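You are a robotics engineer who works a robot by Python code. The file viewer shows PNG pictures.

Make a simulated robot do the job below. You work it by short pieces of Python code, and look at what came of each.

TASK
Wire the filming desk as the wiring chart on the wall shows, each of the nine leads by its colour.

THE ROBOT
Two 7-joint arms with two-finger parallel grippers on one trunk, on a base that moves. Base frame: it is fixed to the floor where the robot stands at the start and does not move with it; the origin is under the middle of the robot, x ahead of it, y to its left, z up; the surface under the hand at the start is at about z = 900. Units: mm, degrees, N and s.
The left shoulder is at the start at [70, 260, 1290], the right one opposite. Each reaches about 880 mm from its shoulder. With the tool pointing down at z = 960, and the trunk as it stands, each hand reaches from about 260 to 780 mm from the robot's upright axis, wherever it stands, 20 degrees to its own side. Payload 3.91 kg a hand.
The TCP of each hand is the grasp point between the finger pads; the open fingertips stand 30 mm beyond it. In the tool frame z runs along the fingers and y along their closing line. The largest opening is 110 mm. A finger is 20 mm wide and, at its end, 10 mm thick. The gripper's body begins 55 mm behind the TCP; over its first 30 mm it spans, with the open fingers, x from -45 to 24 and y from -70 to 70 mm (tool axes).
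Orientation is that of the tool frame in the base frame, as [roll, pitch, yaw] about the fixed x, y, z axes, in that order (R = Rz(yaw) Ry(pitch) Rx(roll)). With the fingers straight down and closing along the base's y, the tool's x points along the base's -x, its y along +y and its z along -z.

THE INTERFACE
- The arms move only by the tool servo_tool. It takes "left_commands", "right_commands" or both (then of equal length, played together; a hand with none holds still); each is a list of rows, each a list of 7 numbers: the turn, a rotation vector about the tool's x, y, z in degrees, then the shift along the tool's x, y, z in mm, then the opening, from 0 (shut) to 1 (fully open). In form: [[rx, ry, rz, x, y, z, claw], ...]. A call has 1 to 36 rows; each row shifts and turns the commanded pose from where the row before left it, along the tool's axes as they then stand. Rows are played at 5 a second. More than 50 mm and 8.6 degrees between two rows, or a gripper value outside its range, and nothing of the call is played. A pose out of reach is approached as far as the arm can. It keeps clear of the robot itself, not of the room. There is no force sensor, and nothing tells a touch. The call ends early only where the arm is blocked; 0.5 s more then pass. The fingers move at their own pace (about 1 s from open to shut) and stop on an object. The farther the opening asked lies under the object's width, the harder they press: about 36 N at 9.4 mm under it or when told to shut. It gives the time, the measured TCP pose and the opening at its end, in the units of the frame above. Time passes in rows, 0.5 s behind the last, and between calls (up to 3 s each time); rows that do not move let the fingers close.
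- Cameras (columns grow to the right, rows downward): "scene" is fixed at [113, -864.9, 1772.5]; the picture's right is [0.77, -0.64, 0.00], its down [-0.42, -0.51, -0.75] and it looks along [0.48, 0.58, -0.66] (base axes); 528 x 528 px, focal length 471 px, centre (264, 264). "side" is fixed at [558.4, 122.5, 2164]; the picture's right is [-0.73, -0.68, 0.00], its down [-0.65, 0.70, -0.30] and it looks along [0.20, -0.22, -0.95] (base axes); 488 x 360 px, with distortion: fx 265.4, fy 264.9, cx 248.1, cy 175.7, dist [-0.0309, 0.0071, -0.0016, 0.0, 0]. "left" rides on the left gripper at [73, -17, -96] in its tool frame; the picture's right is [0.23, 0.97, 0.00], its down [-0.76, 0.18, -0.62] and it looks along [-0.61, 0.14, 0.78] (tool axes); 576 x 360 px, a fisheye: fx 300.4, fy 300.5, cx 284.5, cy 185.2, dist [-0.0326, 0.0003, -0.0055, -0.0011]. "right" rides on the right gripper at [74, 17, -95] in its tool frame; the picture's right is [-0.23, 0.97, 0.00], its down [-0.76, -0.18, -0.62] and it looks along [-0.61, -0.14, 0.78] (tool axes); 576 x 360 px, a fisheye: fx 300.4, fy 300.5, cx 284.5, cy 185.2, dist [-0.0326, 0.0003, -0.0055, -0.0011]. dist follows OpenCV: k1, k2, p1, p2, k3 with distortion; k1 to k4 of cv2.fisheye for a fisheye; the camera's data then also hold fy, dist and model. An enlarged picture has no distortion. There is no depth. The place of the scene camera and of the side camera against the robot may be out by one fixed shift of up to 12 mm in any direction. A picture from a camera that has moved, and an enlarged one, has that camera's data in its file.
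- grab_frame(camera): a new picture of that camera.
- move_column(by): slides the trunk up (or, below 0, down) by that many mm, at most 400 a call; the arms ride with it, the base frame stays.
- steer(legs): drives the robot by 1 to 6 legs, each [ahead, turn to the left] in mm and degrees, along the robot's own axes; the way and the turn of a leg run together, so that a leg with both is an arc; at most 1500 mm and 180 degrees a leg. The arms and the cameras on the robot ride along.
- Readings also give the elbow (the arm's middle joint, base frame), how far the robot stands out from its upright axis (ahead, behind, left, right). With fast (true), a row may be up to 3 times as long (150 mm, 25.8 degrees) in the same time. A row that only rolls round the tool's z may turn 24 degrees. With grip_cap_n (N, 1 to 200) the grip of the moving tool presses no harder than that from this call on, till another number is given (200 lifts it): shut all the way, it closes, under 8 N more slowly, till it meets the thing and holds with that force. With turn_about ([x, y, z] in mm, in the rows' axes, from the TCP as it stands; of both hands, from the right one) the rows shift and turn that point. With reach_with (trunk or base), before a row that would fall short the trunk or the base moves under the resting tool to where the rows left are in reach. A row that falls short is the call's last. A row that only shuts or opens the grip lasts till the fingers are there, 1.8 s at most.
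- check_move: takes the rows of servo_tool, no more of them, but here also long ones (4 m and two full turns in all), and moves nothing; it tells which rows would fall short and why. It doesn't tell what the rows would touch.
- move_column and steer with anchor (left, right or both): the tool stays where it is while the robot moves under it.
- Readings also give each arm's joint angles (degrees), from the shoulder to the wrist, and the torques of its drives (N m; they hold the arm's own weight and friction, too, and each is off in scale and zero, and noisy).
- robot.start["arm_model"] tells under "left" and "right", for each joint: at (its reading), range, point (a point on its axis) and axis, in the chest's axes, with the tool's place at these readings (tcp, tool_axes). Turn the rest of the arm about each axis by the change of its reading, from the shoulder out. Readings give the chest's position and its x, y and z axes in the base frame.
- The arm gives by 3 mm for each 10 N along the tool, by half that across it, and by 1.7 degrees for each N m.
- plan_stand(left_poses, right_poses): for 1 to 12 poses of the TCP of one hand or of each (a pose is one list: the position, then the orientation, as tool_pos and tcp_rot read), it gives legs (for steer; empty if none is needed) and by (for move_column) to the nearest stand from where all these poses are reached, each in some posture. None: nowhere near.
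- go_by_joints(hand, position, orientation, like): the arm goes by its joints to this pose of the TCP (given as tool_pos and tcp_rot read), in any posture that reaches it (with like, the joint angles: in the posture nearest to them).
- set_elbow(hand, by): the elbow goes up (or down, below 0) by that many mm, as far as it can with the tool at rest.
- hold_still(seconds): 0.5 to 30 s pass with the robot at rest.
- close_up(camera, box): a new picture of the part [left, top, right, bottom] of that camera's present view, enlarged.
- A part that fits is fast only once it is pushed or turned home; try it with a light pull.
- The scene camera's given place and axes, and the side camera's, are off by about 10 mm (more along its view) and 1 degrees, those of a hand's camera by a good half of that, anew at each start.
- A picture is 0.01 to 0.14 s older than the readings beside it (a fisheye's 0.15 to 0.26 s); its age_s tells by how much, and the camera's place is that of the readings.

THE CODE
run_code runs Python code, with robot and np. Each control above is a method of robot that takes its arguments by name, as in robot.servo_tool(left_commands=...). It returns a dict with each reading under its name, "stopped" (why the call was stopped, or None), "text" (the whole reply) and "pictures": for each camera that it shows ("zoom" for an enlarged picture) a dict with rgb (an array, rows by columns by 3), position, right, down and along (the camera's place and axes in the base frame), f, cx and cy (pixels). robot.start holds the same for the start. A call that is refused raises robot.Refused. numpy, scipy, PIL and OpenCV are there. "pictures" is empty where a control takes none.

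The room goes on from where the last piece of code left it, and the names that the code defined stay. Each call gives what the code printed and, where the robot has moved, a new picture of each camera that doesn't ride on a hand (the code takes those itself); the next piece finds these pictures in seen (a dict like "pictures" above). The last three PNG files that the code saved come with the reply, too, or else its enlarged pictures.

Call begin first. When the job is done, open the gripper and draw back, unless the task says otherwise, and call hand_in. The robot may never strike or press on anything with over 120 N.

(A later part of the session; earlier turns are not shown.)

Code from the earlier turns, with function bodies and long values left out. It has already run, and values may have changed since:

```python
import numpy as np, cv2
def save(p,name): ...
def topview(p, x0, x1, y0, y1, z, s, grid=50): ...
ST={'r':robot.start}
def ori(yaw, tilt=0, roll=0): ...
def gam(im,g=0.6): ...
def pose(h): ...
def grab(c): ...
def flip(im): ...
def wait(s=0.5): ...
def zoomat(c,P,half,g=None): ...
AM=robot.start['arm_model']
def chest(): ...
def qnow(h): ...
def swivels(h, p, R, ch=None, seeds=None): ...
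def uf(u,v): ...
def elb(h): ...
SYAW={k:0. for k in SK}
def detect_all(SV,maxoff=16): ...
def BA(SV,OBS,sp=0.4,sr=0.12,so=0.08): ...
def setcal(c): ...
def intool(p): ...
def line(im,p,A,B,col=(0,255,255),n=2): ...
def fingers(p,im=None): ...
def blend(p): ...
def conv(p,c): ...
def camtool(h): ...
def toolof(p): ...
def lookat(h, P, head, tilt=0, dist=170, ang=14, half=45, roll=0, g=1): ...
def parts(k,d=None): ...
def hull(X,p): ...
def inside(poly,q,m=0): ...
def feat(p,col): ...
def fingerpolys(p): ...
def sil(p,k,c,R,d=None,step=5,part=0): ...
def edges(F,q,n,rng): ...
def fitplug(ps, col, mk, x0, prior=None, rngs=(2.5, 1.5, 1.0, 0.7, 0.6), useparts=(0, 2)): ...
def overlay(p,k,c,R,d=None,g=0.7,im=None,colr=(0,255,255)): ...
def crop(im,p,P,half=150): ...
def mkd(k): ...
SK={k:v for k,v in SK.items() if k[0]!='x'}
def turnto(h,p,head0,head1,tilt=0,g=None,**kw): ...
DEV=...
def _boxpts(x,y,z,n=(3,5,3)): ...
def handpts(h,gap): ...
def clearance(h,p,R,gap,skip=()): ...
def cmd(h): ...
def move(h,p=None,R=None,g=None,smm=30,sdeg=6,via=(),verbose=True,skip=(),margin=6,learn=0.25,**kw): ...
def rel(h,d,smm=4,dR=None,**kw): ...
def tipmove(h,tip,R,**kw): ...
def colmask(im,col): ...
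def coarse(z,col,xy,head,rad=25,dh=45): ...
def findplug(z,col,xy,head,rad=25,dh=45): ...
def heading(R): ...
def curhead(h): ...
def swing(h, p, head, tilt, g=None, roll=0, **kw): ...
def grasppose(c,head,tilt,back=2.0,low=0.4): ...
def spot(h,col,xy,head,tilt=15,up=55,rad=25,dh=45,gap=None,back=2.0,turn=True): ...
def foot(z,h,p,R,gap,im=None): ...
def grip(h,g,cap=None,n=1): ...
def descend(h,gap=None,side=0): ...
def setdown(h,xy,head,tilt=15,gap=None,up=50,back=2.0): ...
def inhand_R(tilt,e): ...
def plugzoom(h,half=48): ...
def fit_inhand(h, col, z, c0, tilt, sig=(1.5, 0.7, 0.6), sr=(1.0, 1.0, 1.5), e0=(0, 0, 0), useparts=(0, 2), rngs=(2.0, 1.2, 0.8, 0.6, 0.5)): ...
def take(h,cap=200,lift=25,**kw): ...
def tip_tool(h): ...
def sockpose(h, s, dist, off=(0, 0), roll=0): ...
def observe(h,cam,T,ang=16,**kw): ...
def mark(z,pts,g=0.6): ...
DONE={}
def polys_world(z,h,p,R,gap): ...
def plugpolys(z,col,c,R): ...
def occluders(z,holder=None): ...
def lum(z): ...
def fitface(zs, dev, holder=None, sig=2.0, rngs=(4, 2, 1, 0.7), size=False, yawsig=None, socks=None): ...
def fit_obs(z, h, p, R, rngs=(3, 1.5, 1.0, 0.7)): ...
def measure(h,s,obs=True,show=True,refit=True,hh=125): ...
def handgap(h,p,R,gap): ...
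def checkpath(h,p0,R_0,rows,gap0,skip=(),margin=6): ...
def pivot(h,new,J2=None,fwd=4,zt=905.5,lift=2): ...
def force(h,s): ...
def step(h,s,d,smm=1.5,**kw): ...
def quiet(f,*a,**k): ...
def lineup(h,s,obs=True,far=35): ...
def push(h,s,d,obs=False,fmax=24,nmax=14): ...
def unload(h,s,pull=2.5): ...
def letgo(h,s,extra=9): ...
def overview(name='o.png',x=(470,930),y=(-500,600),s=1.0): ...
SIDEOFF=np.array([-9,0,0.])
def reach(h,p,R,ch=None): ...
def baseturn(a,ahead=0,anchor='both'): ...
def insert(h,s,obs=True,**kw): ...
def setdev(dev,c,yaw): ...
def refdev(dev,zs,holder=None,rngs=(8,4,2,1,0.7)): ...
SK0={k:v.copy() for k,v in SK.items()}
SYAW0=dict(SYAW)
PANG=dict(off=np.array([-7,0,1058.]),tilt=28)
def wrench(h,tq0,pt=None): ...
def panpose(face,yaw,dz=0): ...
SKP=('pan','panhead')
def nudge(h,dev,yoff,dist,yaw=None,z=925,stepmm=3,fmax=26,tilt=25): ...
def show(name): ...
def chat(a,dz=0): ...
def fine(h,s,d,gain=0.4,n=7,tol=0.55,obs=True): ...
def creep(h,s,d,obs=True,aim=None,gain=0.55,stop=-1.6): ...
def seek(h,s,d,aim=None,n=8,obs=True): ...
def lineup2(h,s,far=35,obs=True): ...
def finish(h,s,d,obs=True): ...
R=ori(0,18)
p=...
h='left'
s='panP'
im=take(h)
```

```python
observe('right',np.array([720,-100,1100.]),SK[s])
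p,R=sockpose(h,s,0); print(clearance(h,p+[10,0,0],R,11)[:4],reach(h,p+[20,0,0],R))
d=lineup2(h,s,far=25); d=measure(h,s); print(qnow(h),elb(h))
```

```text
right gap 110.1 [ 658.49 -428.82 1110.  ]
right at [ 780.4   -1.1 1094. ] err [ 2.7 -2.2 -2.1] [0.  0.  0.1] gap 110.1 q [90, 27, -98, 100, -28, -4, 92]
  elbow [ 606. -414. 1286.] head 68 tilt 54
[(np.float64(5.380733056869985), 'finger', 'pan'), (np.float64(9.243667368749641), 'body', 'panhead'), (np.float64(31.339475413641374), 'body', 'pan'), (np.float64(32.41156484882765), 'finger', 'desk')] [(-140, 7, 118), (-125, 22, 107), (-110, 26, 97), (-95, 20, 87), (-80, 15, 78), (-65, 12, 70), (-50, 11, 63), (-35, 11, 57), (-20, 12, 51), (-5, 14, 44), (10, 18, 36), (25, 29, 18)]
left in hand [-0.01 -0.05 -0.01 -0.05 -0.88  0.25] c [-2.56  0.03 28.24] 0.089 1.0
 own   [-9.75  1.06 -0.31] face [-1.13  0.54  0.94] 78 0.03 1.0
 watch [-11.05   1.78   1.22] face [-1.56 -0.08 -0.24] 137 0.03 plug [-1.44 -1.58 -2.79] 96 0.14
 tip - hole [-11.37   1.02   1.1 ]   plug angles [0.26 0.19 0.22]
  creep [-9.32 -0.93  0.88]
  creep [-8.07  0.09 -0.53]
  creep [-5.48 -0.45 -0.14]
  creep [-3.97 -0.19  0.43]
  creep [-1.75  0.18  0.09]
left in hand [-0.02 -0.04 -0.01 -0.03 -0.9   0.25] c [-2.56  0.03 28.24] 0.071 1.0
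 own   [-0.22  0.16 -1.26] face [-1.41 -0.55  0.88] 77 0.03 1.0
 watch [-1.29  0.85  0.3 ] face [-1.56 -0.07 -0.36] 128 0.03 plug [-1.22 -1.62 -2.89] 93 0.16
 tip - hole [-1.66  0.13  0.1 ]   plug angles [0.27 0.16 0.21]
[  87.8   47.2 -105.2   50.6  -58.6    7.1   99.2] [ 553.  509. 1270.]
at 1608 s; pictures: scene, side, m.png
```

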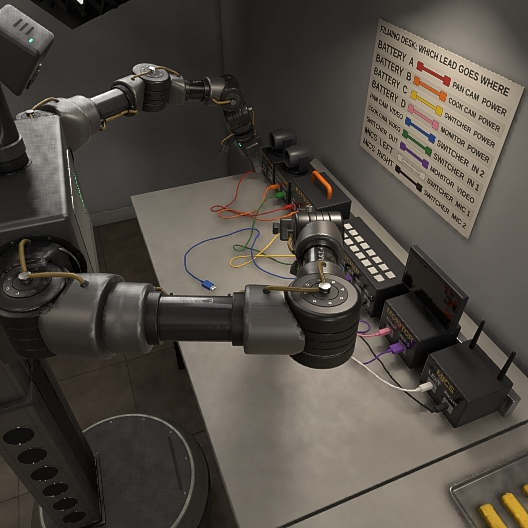

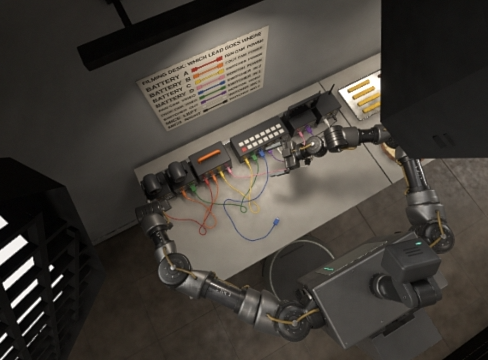

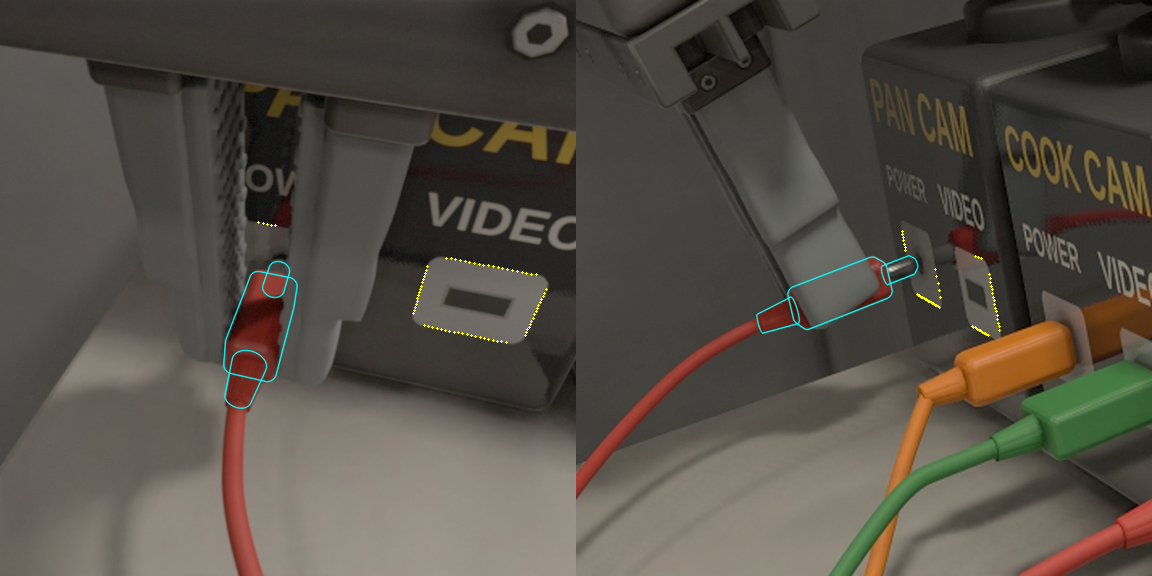

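```python
d,ok=seek(h,s,d); print(ok,qnow(h))
if ok and finish(h,s,d):
    swing('right',[700,-330,1110],70,15)
    swing('left',[780,400,1080],-30,15); print(elb('left'))
    im=spot('left','blue',(563,93),-65,tilt=18); save(im,'a.png')
```

```text
seek [ 0.32 -0.25 -0.36] F [ 1.2  1.8 -0.5]
  seek [ 1.09 -0.27 -0.28] F [3.3 1.8 0.3]
  seek [ 1.11 -0.27 -0.3 ] F [2.3 1.6 1.3]
  seek [ 1.16 -0.21 -0.24] F [2.1 1.7 3.1]
  seek [ 1.16 -0.21 -0.24] F [2.7 2.1 2.5]
  seek [ 1.32 -0.15 -0.2 ] F [3.5 3.4 2.1]
  seek [ 1.36 -0.15 -0.19] F [3.4 3.9 3. ]
  seek [ 1.35 -0.18 -0.18] F [2.6 3.  4.6]
False [  87.9   45.7 -105.8   47.5  -59.3    8.9   97.8]
at 1615 s; pictures: scene, side, m.png
```

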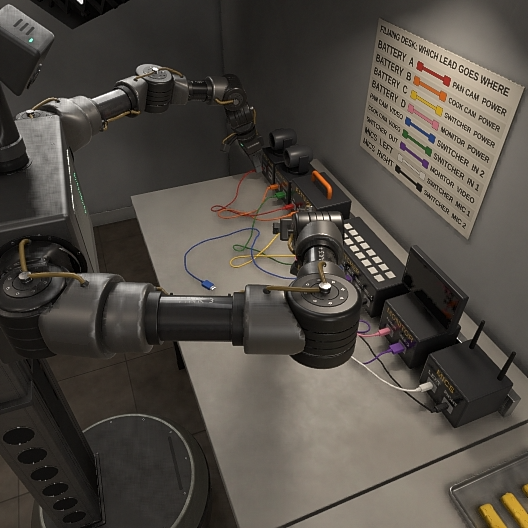

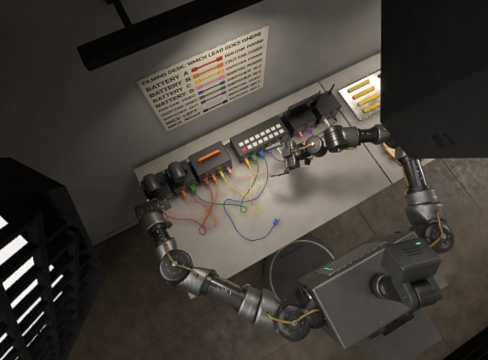

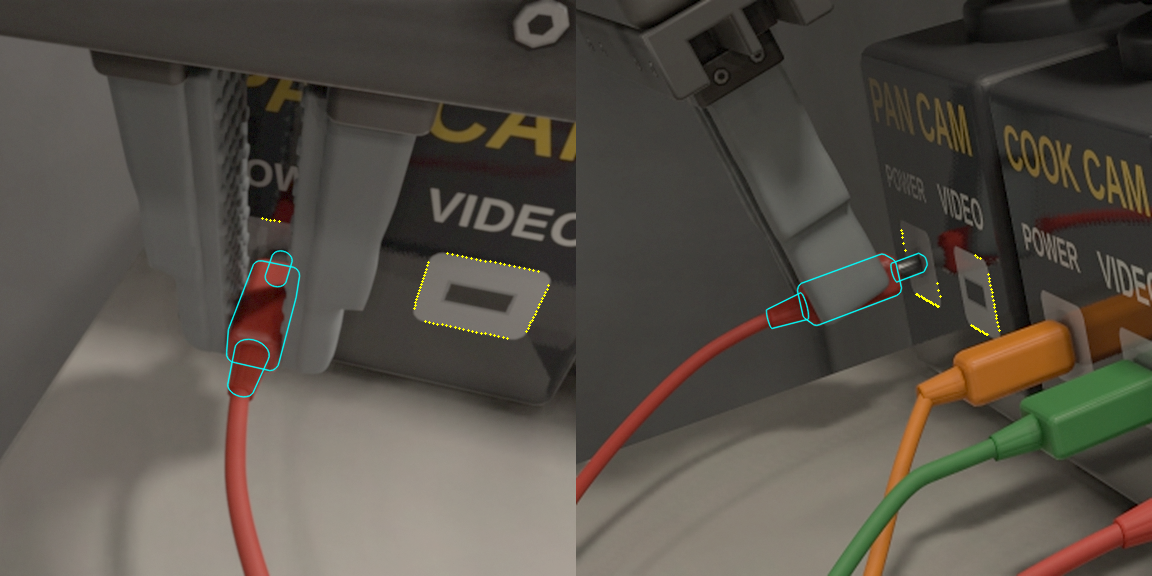

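```python
print(step(h,s,[0.5,-1.0,-1.8]))
if finish(h,s,d):
    swing('right',[700,-330,1110],70,15)
    swing('left',[780,400,1080],-30,15); print(elb('left'))
    im=spot('left','blue',(563,93),-65,tilt=18); save(im,'a.png')
```

```text
[3.92 2.   0.83]
  push [ 2.52 -0.21 -0.28] F [5.4 3.  0.5]
  push [ 4.06 -0.25 -0.23] F [9.  2.2 1.1]
  push [ 7.93 -0.21 -0.09] F [ 8.2  3.3 -1. ]
  push [ 8.23 -0.21 -0.07] F [13.1  3.2 -0.5]
  push [ 8.36 -0.21 -0.16] F [16.7  4.7 -0. ]
seated
  pulled [ 8.19 -0.24  0.03] F [-3.3  0.4  4.5]
right at [ 699.  -328.5 1109.4] err [-1.   1.5 -0.6] [-0.  -0.1 -0.2] gap 110.1 q [116, 51, -112, 108, -68, 18, 78]
left at [ 780.2  398.9 1079. ] err [ 0.2 -1.1 -1. ] [ 0.1  0.  -0.2] gap 20.9 q [107, 54, -107, 92, -72, 7, 100]
[ 515.  542. 1343.]
left at [564.1  90.3 989.9] err [-0.5  0.6  2.9] [ 0.1 -0.   0.2] gap 49.7 q [93, 22, -106, 138, -66, -23, 137]
blue coarse [  1.19 564.    92.   -58.  ] fit [563.58  92.45 -59.43] 0.079 1.0
at 1637 s; pictures: scene, side, b.png, a.png
```

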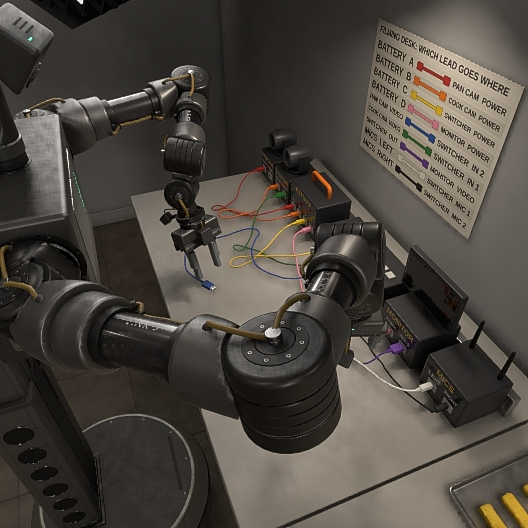

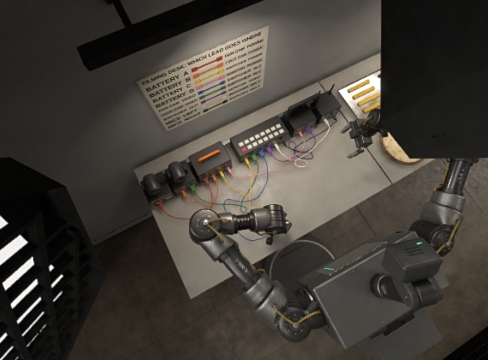

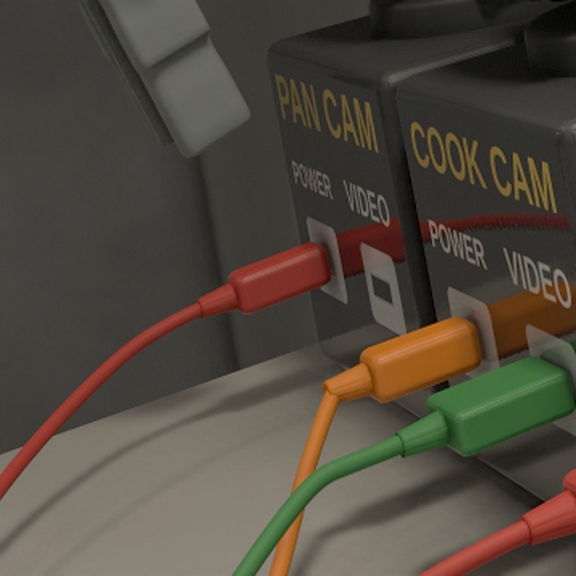

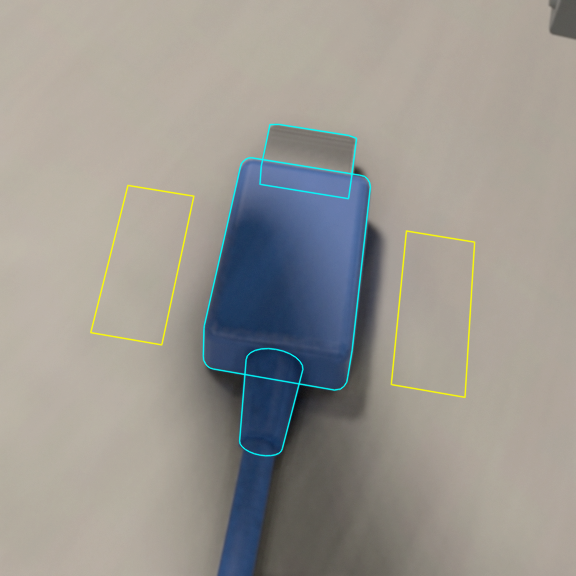

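```python
h='left'; s='panV'
im=take(h); save(im,'a.png')
swing(h,[610,180,1080],-60,18,smm=15); print(elb(h))
swing(h,[690,330,1110],-40,18,smm=15); print(elb(h))
swing(h,[780,470,1060],-10,18,smm=15); print(elb(h))
swing(h,[815,485,1000],0,18,smm=15); print(elb(h))
baseturn(2,anchor='left')
z=overview(y=(-100,620),s=1.5)
observe('right',np.array([720,-70,1100.]),SK[s])
p,R=sockpose(h,s,0); print(clearance(h,p+[10,0,0],R,19)[:4])
d=lineup2(h,s,far=25); d=measure(h,s); print(qnow(h),elb(h))
```

```text
left gap 31.7 [564.36  90.13 989.9 ]
left at [555.4 101.4 932. ] err [-2.4 -0.8 -0. ] [ 0.2  0.1 -0.1] gap 31.7 q [84, 24, -109, 134, -65, -33, 136]
left gap 19.2 [555.72 101.16 931.7 ]
left gap 18.9 [555.85 101.1  931.7 ]
left in hand [ 1.01  0.06  0.06 -0.21  0.34 -0.63] c [-3.29  0.06 29.54] 0.053 0.98
left in hand [-0.03 -0.05 -0.08 -0.22  0.51 -0.48] c [-3.24  0.01 29.61] 0.044 1.0
left at [ 609.5  179.2 1078.9] err [-0.5 -0.8 -1.1] [ 0.1  0.2 -0. ] gap 18.9 q [106, 42, -100, 138, -67, -3, 127]
[ 566.  482. 1363.]
left at [ 688.4  331.1 1108.5] err [-1.6  1.1 -1.5] [ 0.1 -0.1  0.1] gap 18.9 q [111, 60, -102, 120, -73, 5, 113]
[ 480.  567. 1356.]
left at [ 778.4  471.  1057.6] err [-1.6  1.  -2.4] [-0.2  0.1 -0.1] gap 18.9 q [103, 61, -106, 90, -68, 0, 110]
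[ 479.  571. 1326.]
left at [814.1 485.3 999.1] err [-0.9  0.3 -0.9] [-0.1 -0.  -0. ] gap 18.9 q [94, 56, -106, 79, -61, -2, 114]
[ 511.  548. 1300.]
base None [ 192.   -0. 1292.] heading 0.7 [array([ 0.,  0., -0.]), array([11., 19.,  1.])] [ 512.  544. 1301.] [ 509. -533. 1388.] []
right gap 110.1 [ 710.13 -312.42 1109.1 ]
right at [ 781.5   32.4 1094. ] err [0.2 3.6 1.4] [0.  0.2 0.1] gap 110.1 q [90, 24, -98, 100, -30, -9, 96]
  elbow [ 625. -379. 1293.] head 65 tilt 52
[(np.float64(6.252923682741766), 'finger', 'pan'), (np.float64(12.09908947021151), 'body', 'panhead'), (np.float64(18.666579015831452), 'finger', 'cook'), (np.float64(29.164795112762846), 'body', 'cookhead')]
left in hand [ 0.02  0.01  0.02 -0.24  0.66 -0.5 ] c [-3.26  0.02 29.6 ] 0.043 1.0
 own   [-11.07   0.13   0.98] face [ 0.82  0.32 -0.53] 41 0.01 1.0
 watch [-11.26   0.3    1.38] face [-0.57 -0.25 -1.21] 95 0.02 plug [-0.23 -0.42 -0.52] 106 0.09
 tip - hole [-11.38   0.1    1.31]   plug angles [-0.12 -0.19 -0.1 ]
  creep [-9.07 -0.    0.44]
  creep [-7.2   0.41 -0.18]
  creep [-5.45 -0.23  0.09]
  creep [-2.66 -0.26  0.34]
  creep [-2.19  0.77 -0.06]
left in hand [ 0.01  0.01  0.01 -0.22  0.62 -0.51] c [-3.25  0.01 29.6 ] 0.042 1.0
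 own   [-2.    0.77 -0.32] face [ 0.55 -0.36  0.55] 30 0.02 1.0
 watch [-2.07  0.92  0.13] face [-0.82 -0.17 -1.03] 78 0.02 plug [-0.12 -0.47 -0.42] 103 0.11
 tip - hole [-2.18  0.84 -0.02]   plug angles [-0.09 -0.24 -0.09]
[  88.2   44.5 -105.7   60.3  -56.7    1.2  107.9] [ 544.  508. 1274.]
at 1667 s; pictures: scene, side, a.png, o.png, m.png
```

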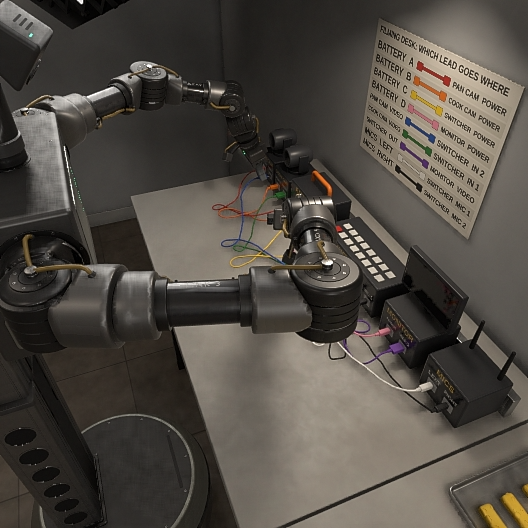

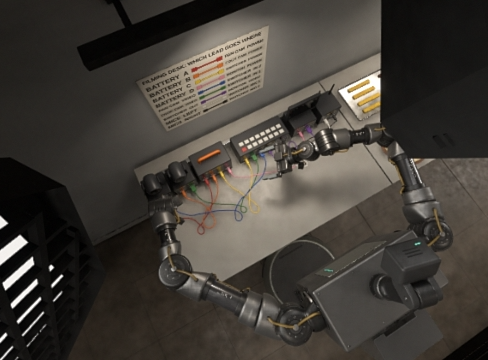

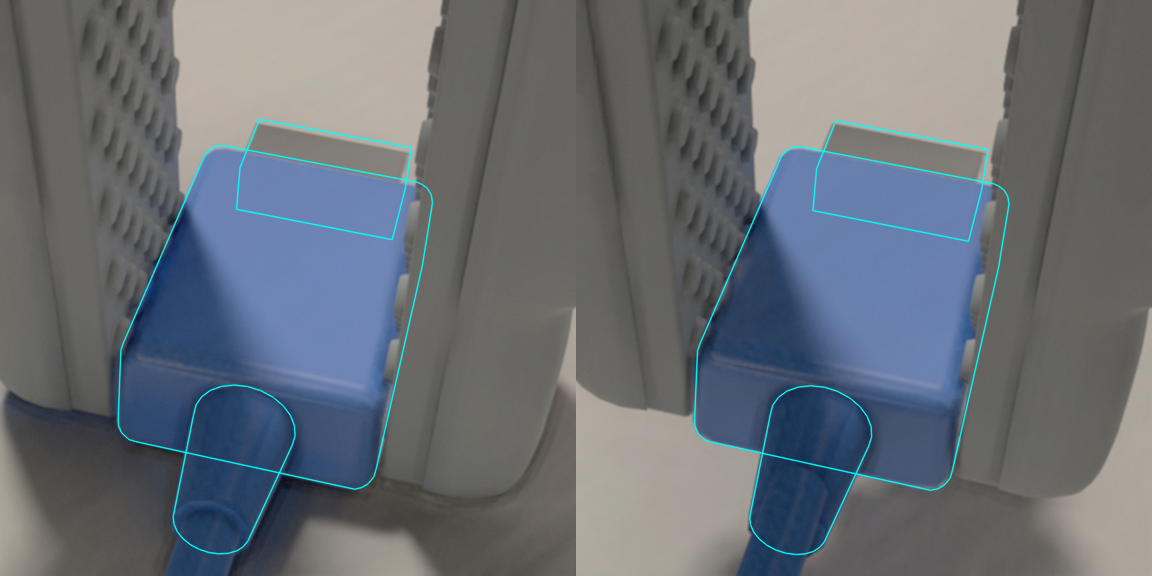

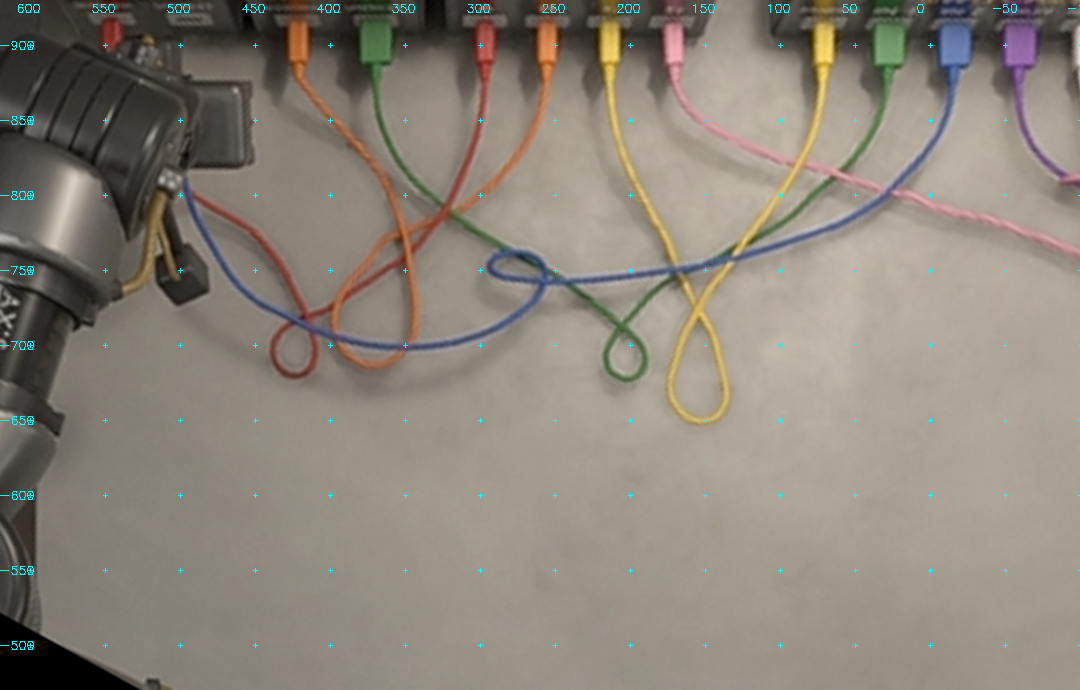

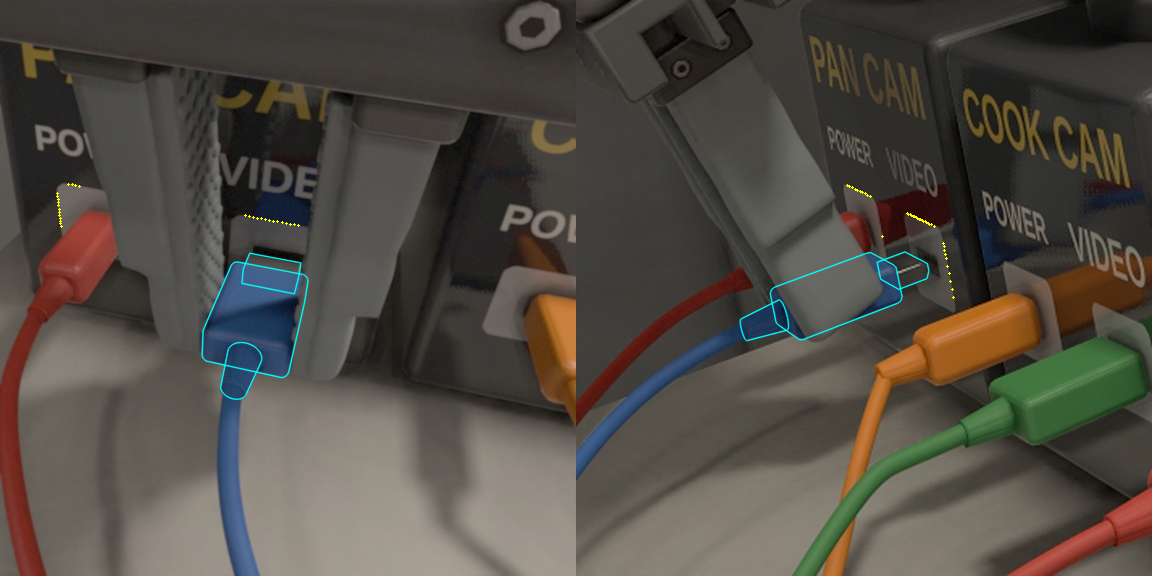

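```python
d,ok=seek(h,s,d,n=4); print(ok,qnow(h))
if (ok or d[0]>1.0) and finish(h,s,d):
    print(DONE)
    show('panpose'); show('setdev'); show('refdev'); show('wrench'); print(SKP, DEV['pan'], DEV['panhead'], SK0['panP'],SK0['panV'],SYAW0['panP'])
```

```text
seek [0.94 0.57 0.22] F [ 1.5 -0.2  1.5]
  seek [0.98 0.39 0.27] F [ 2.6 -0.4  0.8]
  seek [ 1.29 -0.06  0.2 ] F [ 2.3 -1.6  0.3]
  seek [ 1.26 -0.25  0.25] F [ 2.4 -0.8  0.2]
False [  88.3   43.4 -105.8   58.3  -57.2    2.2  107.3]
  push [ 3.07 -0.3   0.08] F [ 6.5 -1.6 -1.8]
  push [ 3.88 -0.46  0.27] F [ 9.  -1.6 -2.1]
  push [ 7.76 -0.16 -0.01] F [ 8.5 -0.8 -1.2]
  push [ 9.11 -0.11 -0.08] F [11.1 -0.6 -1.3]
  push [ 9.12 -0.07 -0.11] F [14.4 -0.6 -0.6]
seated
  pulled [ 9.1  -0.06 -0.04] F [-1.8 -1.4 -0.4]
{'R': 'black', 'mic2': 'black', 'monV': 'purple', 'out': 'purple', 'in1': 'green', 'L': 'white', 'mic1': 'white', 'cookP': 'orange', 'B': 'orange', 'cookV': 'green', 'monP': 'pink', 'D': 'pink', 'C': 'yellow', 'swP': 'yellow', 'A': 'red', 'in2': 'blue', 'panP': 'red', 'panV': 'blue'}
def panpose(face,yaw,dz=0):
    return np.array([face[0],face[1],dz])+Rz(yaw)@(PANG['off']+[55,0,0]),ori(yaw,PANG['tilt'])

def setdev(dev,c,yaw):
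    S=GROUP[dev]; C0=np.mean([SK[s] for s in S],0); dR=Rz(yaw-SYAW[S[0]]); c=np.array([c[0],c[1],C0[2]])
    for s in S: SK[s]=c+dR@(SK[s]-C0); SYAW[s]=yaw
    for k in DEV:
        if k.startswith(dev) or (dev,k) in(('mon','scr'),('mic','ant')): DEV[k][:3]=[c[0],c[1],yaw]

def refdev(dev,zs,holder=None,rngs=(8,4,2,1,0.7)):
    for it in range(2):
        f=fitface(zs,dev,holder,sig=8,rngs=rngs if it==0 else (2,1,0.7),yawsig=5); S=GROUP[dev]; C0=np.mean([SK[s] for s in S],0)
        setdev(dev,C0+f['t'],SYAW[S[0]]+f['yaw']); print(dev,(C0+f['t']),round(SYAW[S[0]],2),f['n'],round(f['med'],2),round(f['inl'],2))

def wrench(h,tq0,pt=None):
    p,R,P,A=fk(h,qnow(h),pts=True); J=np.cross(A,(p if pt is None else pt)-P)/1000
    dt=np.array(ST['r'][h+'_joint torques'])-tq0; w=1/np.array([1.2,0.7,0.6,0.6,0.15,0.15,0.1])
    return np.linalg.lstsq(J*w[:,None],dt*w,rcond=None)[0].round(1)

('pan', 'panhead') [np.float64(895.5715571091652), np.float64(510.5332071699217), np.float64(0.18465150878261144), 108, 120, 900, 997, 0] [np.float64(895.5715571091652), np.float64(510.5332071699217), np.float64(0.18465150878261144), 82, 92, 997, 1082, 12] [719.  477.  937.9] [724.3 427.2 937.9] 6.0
at 1683 s; pictures: scene, side, m.png, b.png
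```

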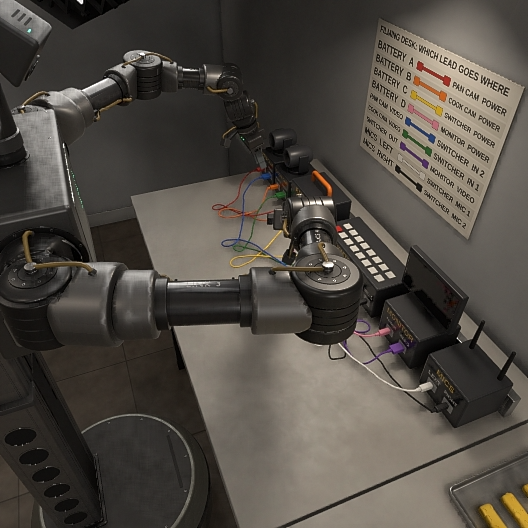

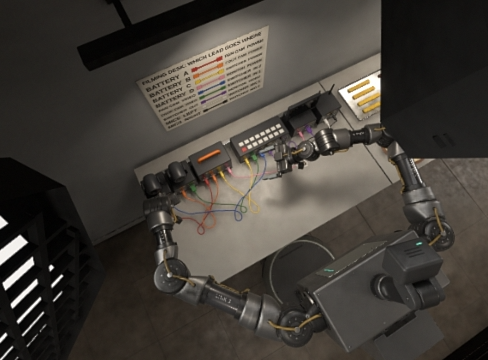

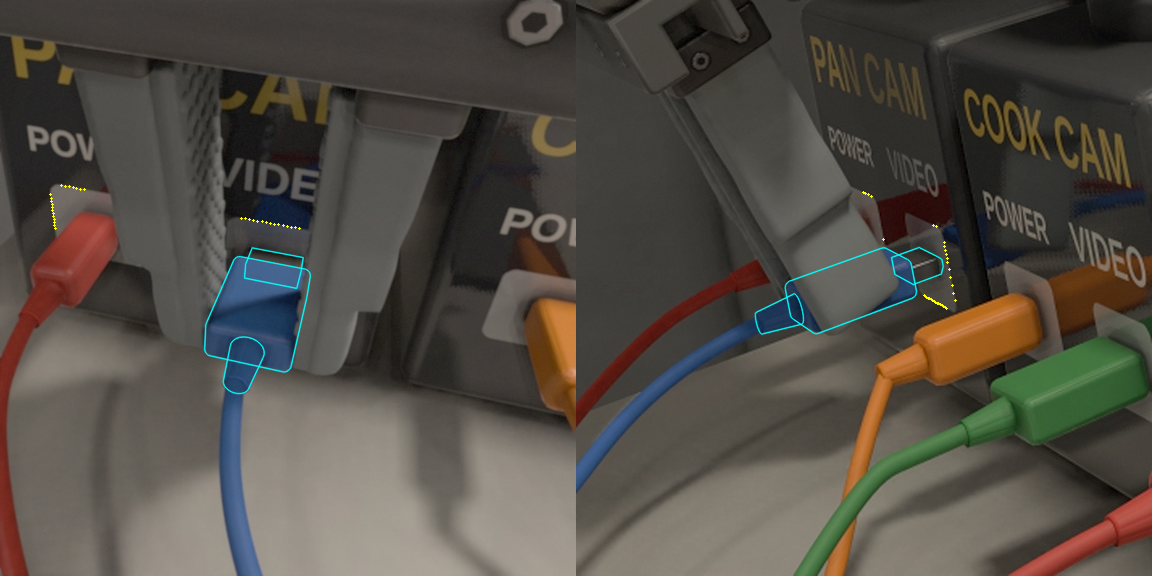

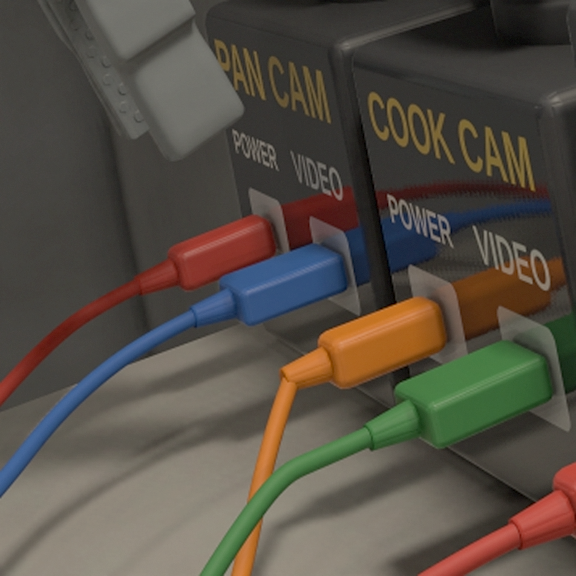

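```python
swing('right',[700,-330,1110],70,15)
swing('left',[770,490,1060],-5,20)
wait(); g=grab('left'); save(flip(gam(g,0.7)),'b.png')
swing('left',[740,100,1120],-50,15)
print(PANG, {k:(SK0[k],SYAW0[k]) for k in SK0})
sd=grab('side'); z=zoomat('side',[780,400,900],60,sd); z['position']=z['position']+SIDEOFF
save(gam(topview(z,600,1020,220,620,904,2.5,50),0.8),'o.png')
zz=zoomat('scene',[780,430,920],55); save(gam(zz,0.8),'c.png')
```

```text
right at [ 698.8 -328.9 1109.1] err [-1.2  1.1 -0.9] [-0.  -0.4  0.1] gap 110.1 q [114, 55, -110, 110, -70, 16, 78]
left at [ 770.7  488.3 1062. ] err [ 0.7 -1.7  2. ] [-0.2  0.   0.2] gap 28.8 q [98, 62, -98, 90, -70, -4, 112]
left at [ 741.3  100.7 1120.9] err [1.3 0.7 0.9] [ 0.1  0.1 -0.1] gap 28.8 q [108, 21, -100, 101, -70, 8, 122]
{'off': array([  -7.,    0., 1058.]), 'tilt': 28} {'cookP': (array([871.17, 413.81, 938.34]), 0.8), 'cookV': (array([871.88, 364.49, 938.09]), 0.8), 'A': (array([887.45, 284.18, 938.09]), -4.2), 'B': (array([884.62, 244.38, 938.04]), -4.2), 'C': (array([881.78, 204.6 , 937.91]), -4.2), 'D': (array([878.84, 164.7 , 937.97]), -4.2), 'swP': (array([895.92,  77.59, 937.73]), 0.25), 'in1': (array([896.04,  35.57, 937.7 ]), 0.25), 'in2': (array([896.24,  -6.39, 937.64]), 0.25), 'out': (array([896.42, -48.41, 937.6 ]), 0.25), 'mic1': (array([896.58, -90.43, 937.58]), 0.25), 'mic2': (array([ 896.72, -132.38,  937.55]), 0.25), 'monP': (array([ 897.12, -232.23,  937.47]), 0.25), 'monV': (array([ 897.37, -282.18,  937.4 ]), 0.25), 'L': (array([ 897.85, -387.11,  937.21]), 0.25), 'R': (array([ 898.02, -437.06,  937.09]), 0.25), 'panP': (array([719. , 477. , 937.9]), 6.0), 'panV': (array([724.3, 427.2, 937.9]), 6.0)}
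at 1692 s; pictures: scene, side, b.png, o.png, c.png
```

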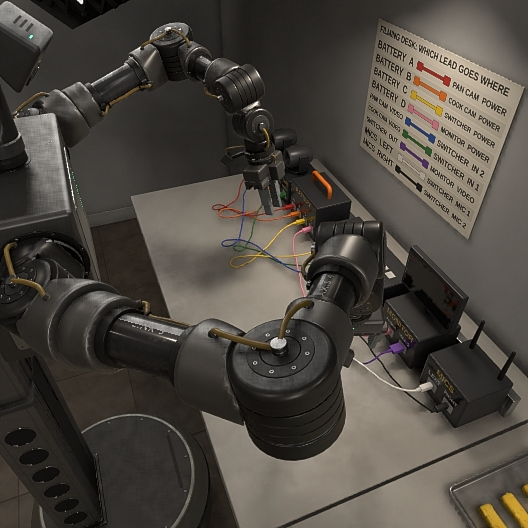

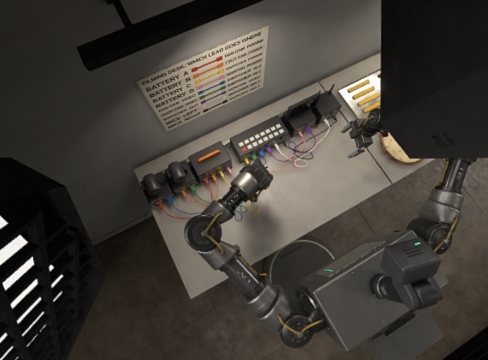

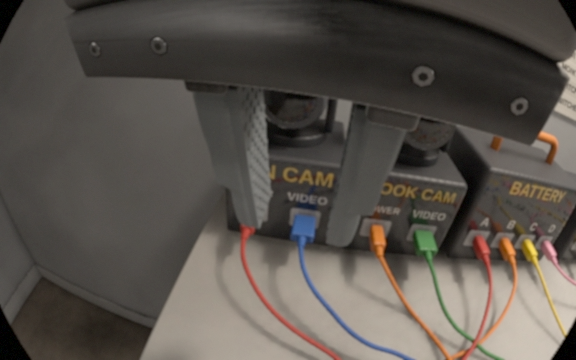

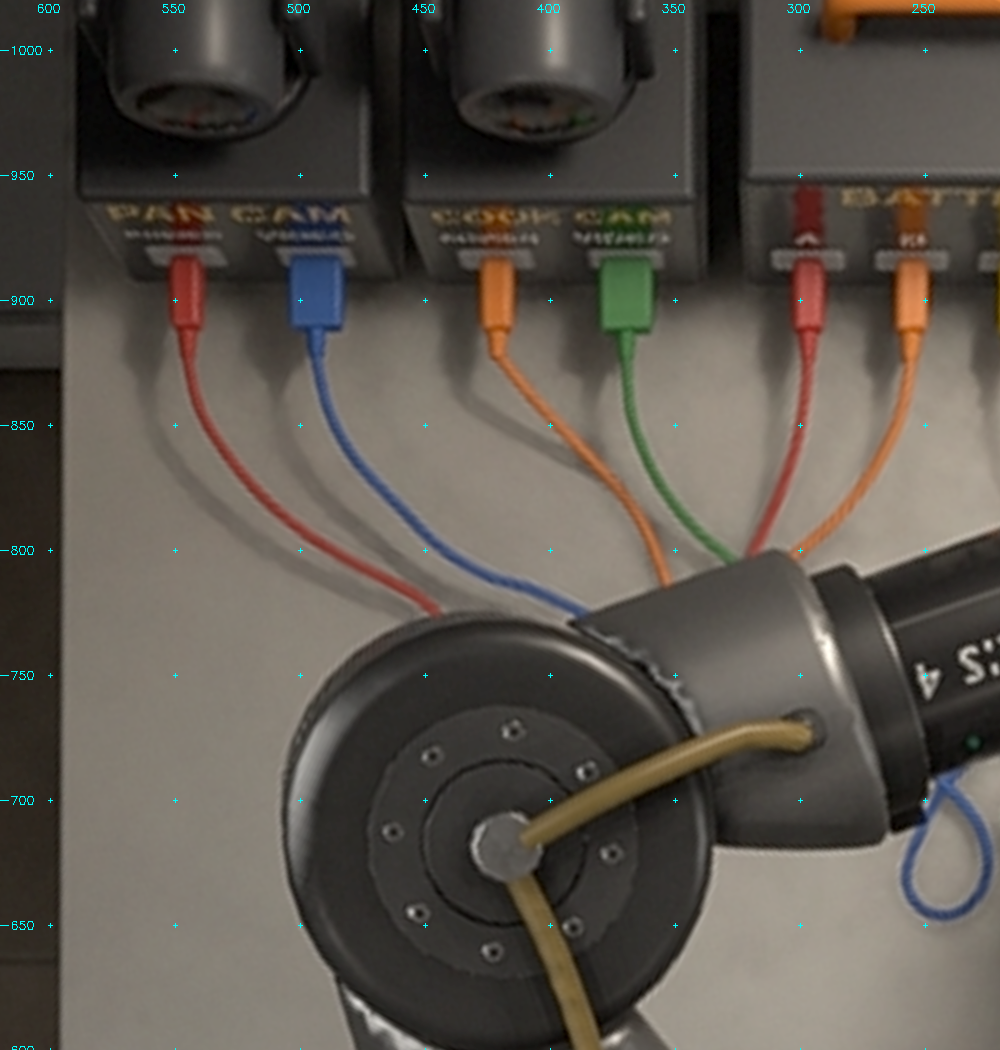

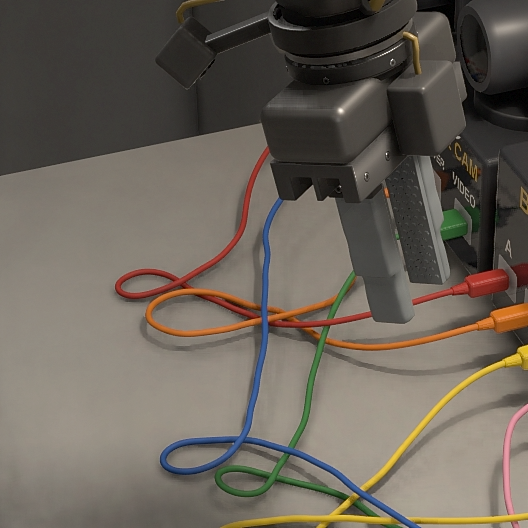

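```python
h='left'
swing(h,[760,400,1090],-20,20)
baseturn(2,anchor='left')
swing(h,[790,510,1060],0,25,g=1.0); wait()
z1=zoomat(h,[896,510,938],90); refdev('pan',[z1],h)
face=np.mean([SK['panP'],SK['panV']],0)[:2]; yaw=SYAW['panP']
p,R=panpose(face,yaw); print(p,reach(h,p,R),clearance(h,p,R,110,SKP)[:4])
pa=p-75*R[:,2]
move(h,[800,510,1130],R,smm=15); move(h,pa,R,smm=12,skip=SKP); wait(); print(elb(h))
g=grab(h); save(flip(gam(g,0.6)),'b.png')
zz=zoomat('scene',[930,500,1060],45); save(gam(zz,0.7),'c.png')
```

```text
left at [ 759.8  400.7 1089.3] err [-0.2  0.7 -0.7] [-0.2 -0.  -0.1] gap 28.8 q [107, 57, -106, 101, -68, 1, 114]
base None [ 192.   -1. 1291.] heading 2.7 [array([-0.,  1.,  0.]), array([11., 18., -0.])] [ 477.  561. 1353.] [ 511. -537. 1378.] []
left at [ 787.8  508.6 1060.9] err [-2.2 -1.4  0.9] [-0.2  0.  -0.1] gap 109.9 q [101, 59, -107, 87, -61, -4, 115]
pan [894.25 511.8  937.52] 0.13 88 0.04 1.0
pan [894.27 511.8  937.52] 0.17 104 0.03 1.0
[ 942.27  511.94 1058.  ] [(-140, 7, 121), (-125, 22, 107), (-110, 21, 93), (-35, 1, 41), (-20, 14, 39), (-5, 22, 32), (10, 32, 18)] [(np.float64(9.061004814971398), 'finger', 'cookhead'), (np.float64(20.362943205024127), 'body', 'cookhead'), (np.float64(29.88946862724408), 'finger', 'cook'), (np.float64(82.84985642104462), 'cam', 'cookhead')]
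left at [ 799.1  512.5 1130.5] err [-0.9  2.5  0.5] [-0.2 -0.   0.2] gap 109.9 q [107, 59, -103, 85, -67, -3, 115]
left at [ 907.3  510.4 1123.9] err [ 0.3 -1.5 -0.3] [ 0.1 -0.1 -0.1] gap 109.9 q [102, 39, -105, 49, -62, 8, 101]
[ 547.  491. 1352.]
at 1702 s; pictures: scene, side, b.png, c.png
```

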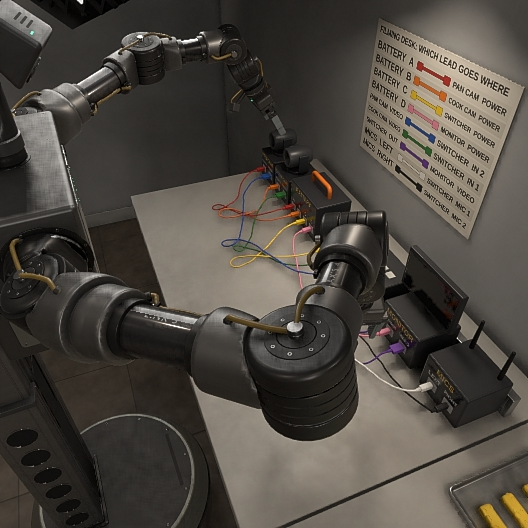

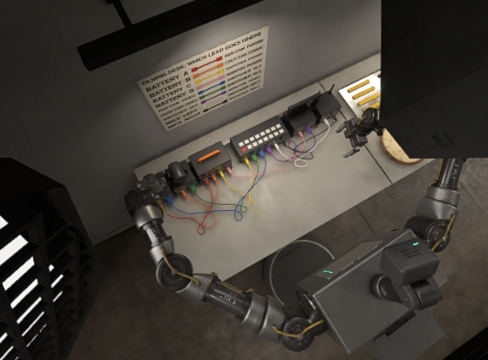

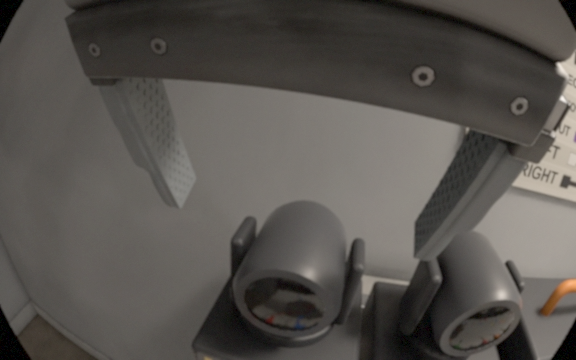

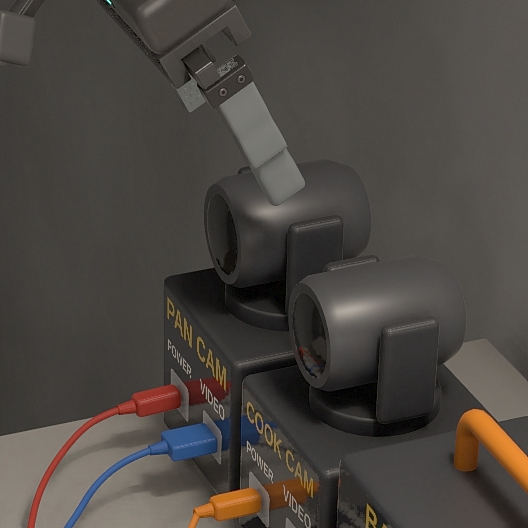

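```python
grip(h,100/110,cap=200)
move(h,p,R,smm=8,skip=SKP)
tq=np.array(ST['r'][h+'_joint torques'])
grip(h,0,cap=10,n=3); grip(h,0,cap=200,n=3); print(wrench(h,tq))
zz=zoomat('scene',[930,500,1030],45); save(gam(zz,0.7),'c.png')
```

```text
left gap 99.7 [ 907.79  510.32 1123.9 ]
left at [ 943.5  510.5 1057. ] err [ 1.2 -1.5 -1. ] [ 0.1 -0.1 -0.1] gap 99.7 q [93, 28, -110, 26, -55, 18, 95]
left gap 80.0 [ 943.8   510.14 1056.8 ]
left gap 79.9 [ 943.8   510.14 1056.8 ]
[-0.1  2.4 -0.3]
at 1708 s; pictures: scene, side, c.png
```

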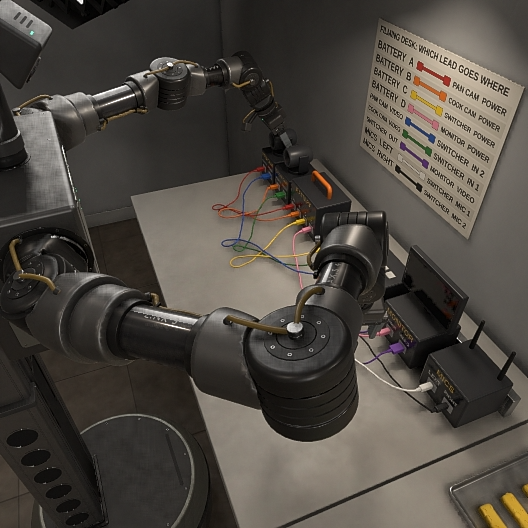

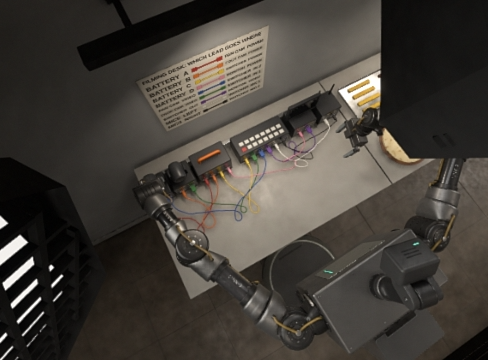

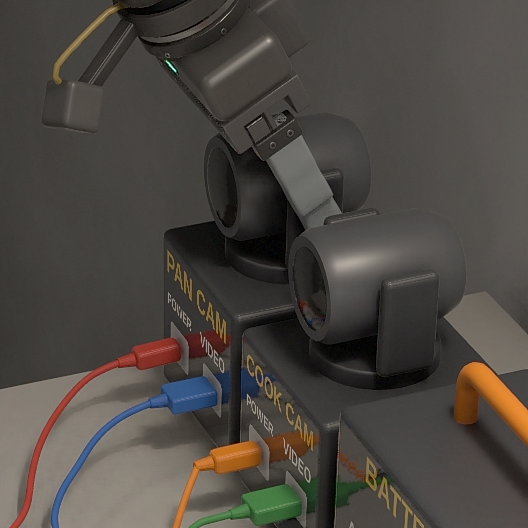

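```python
z0=pose(h)[0][2]
for i in range(8):
    quiet(rel,h,[0,0,1.5],smm=1.5,skip=SKP,learn=0,verbose=False); F=wrench(h,tq); print(pose(h)[0],F)
    if F[2]>12 or pose(h)[0][2]>z0+2.0: break
quiet(rel,h,[-60,0,0],smm=5,skip=SKP,learn=0,verbose=False); print(pose(h)[0],cmd(h)[0],wrench(h,tq))
zz=zoomat('scene',[820,470,930],45); save(gam(zz,0.7),'c.png')
```

```text
[ 943.8   510.14 1056.8 ] [0.8 3.2 3.9]
[ 943.8   510.45 1056.9 ] [0.7 3.3 7.8]
[ 943.77  510.86 1057.1 ] [1.5 4.3 9. ]
[ 943.77  510.86 1057.1 ] [1.4 3.5 9.3]
[ 943.11  511.59 1057.3 ] [ 0.2  1.8 14.2]
[ 886.03  512.95 1073.4 ] [ 882.58  511.57 1065.25] [-7.7 -8.7 -7.5]
at 1713 s; pictures: scene, side, c.png
```

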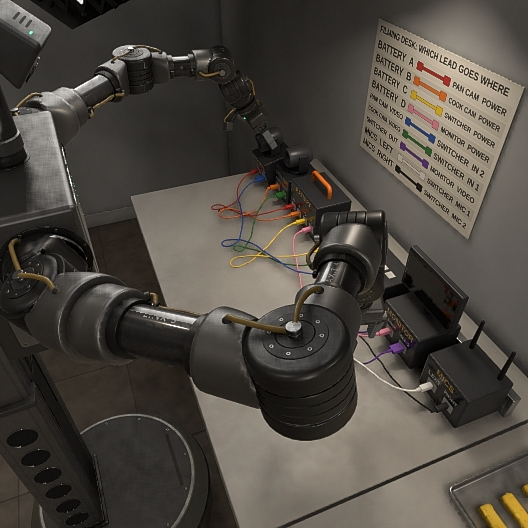

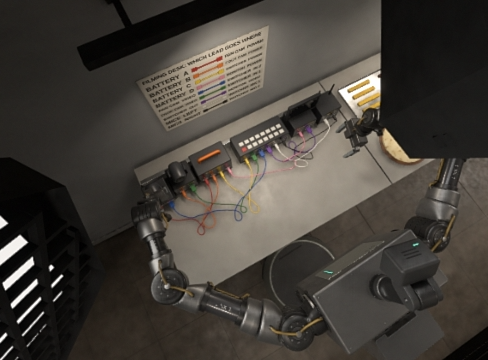

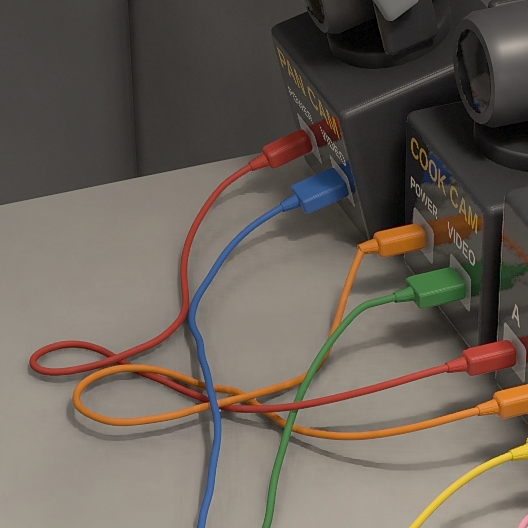

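```python
ims=[]
for tgt in([903,511.5,1065],[923,511.5,1062],[938,511.5,1058.5]):
    quiet(move,h,tgt,cmd(h)[1],smm=3,skip=SKP,learn=0,verbose=False); print(pose(h)[0],wrench(h,tq))
    ims.append(gam(zoomat('scene',[900,490,980],40),0.7))
save(np.hstack(ims),'c.png')
```

```text
[ 903.32  513.25 1072.2 ] [ 0.4 -6.6 -8.4]
[ 923.47  512.93 1067.9 ] [-0.1 -4.2 -7.8]
[ 930.83  514.23 1070.2 ] [ 13.9  -4.3 -15. ]
at 1719 s; pictures: scene, side, c.png
```

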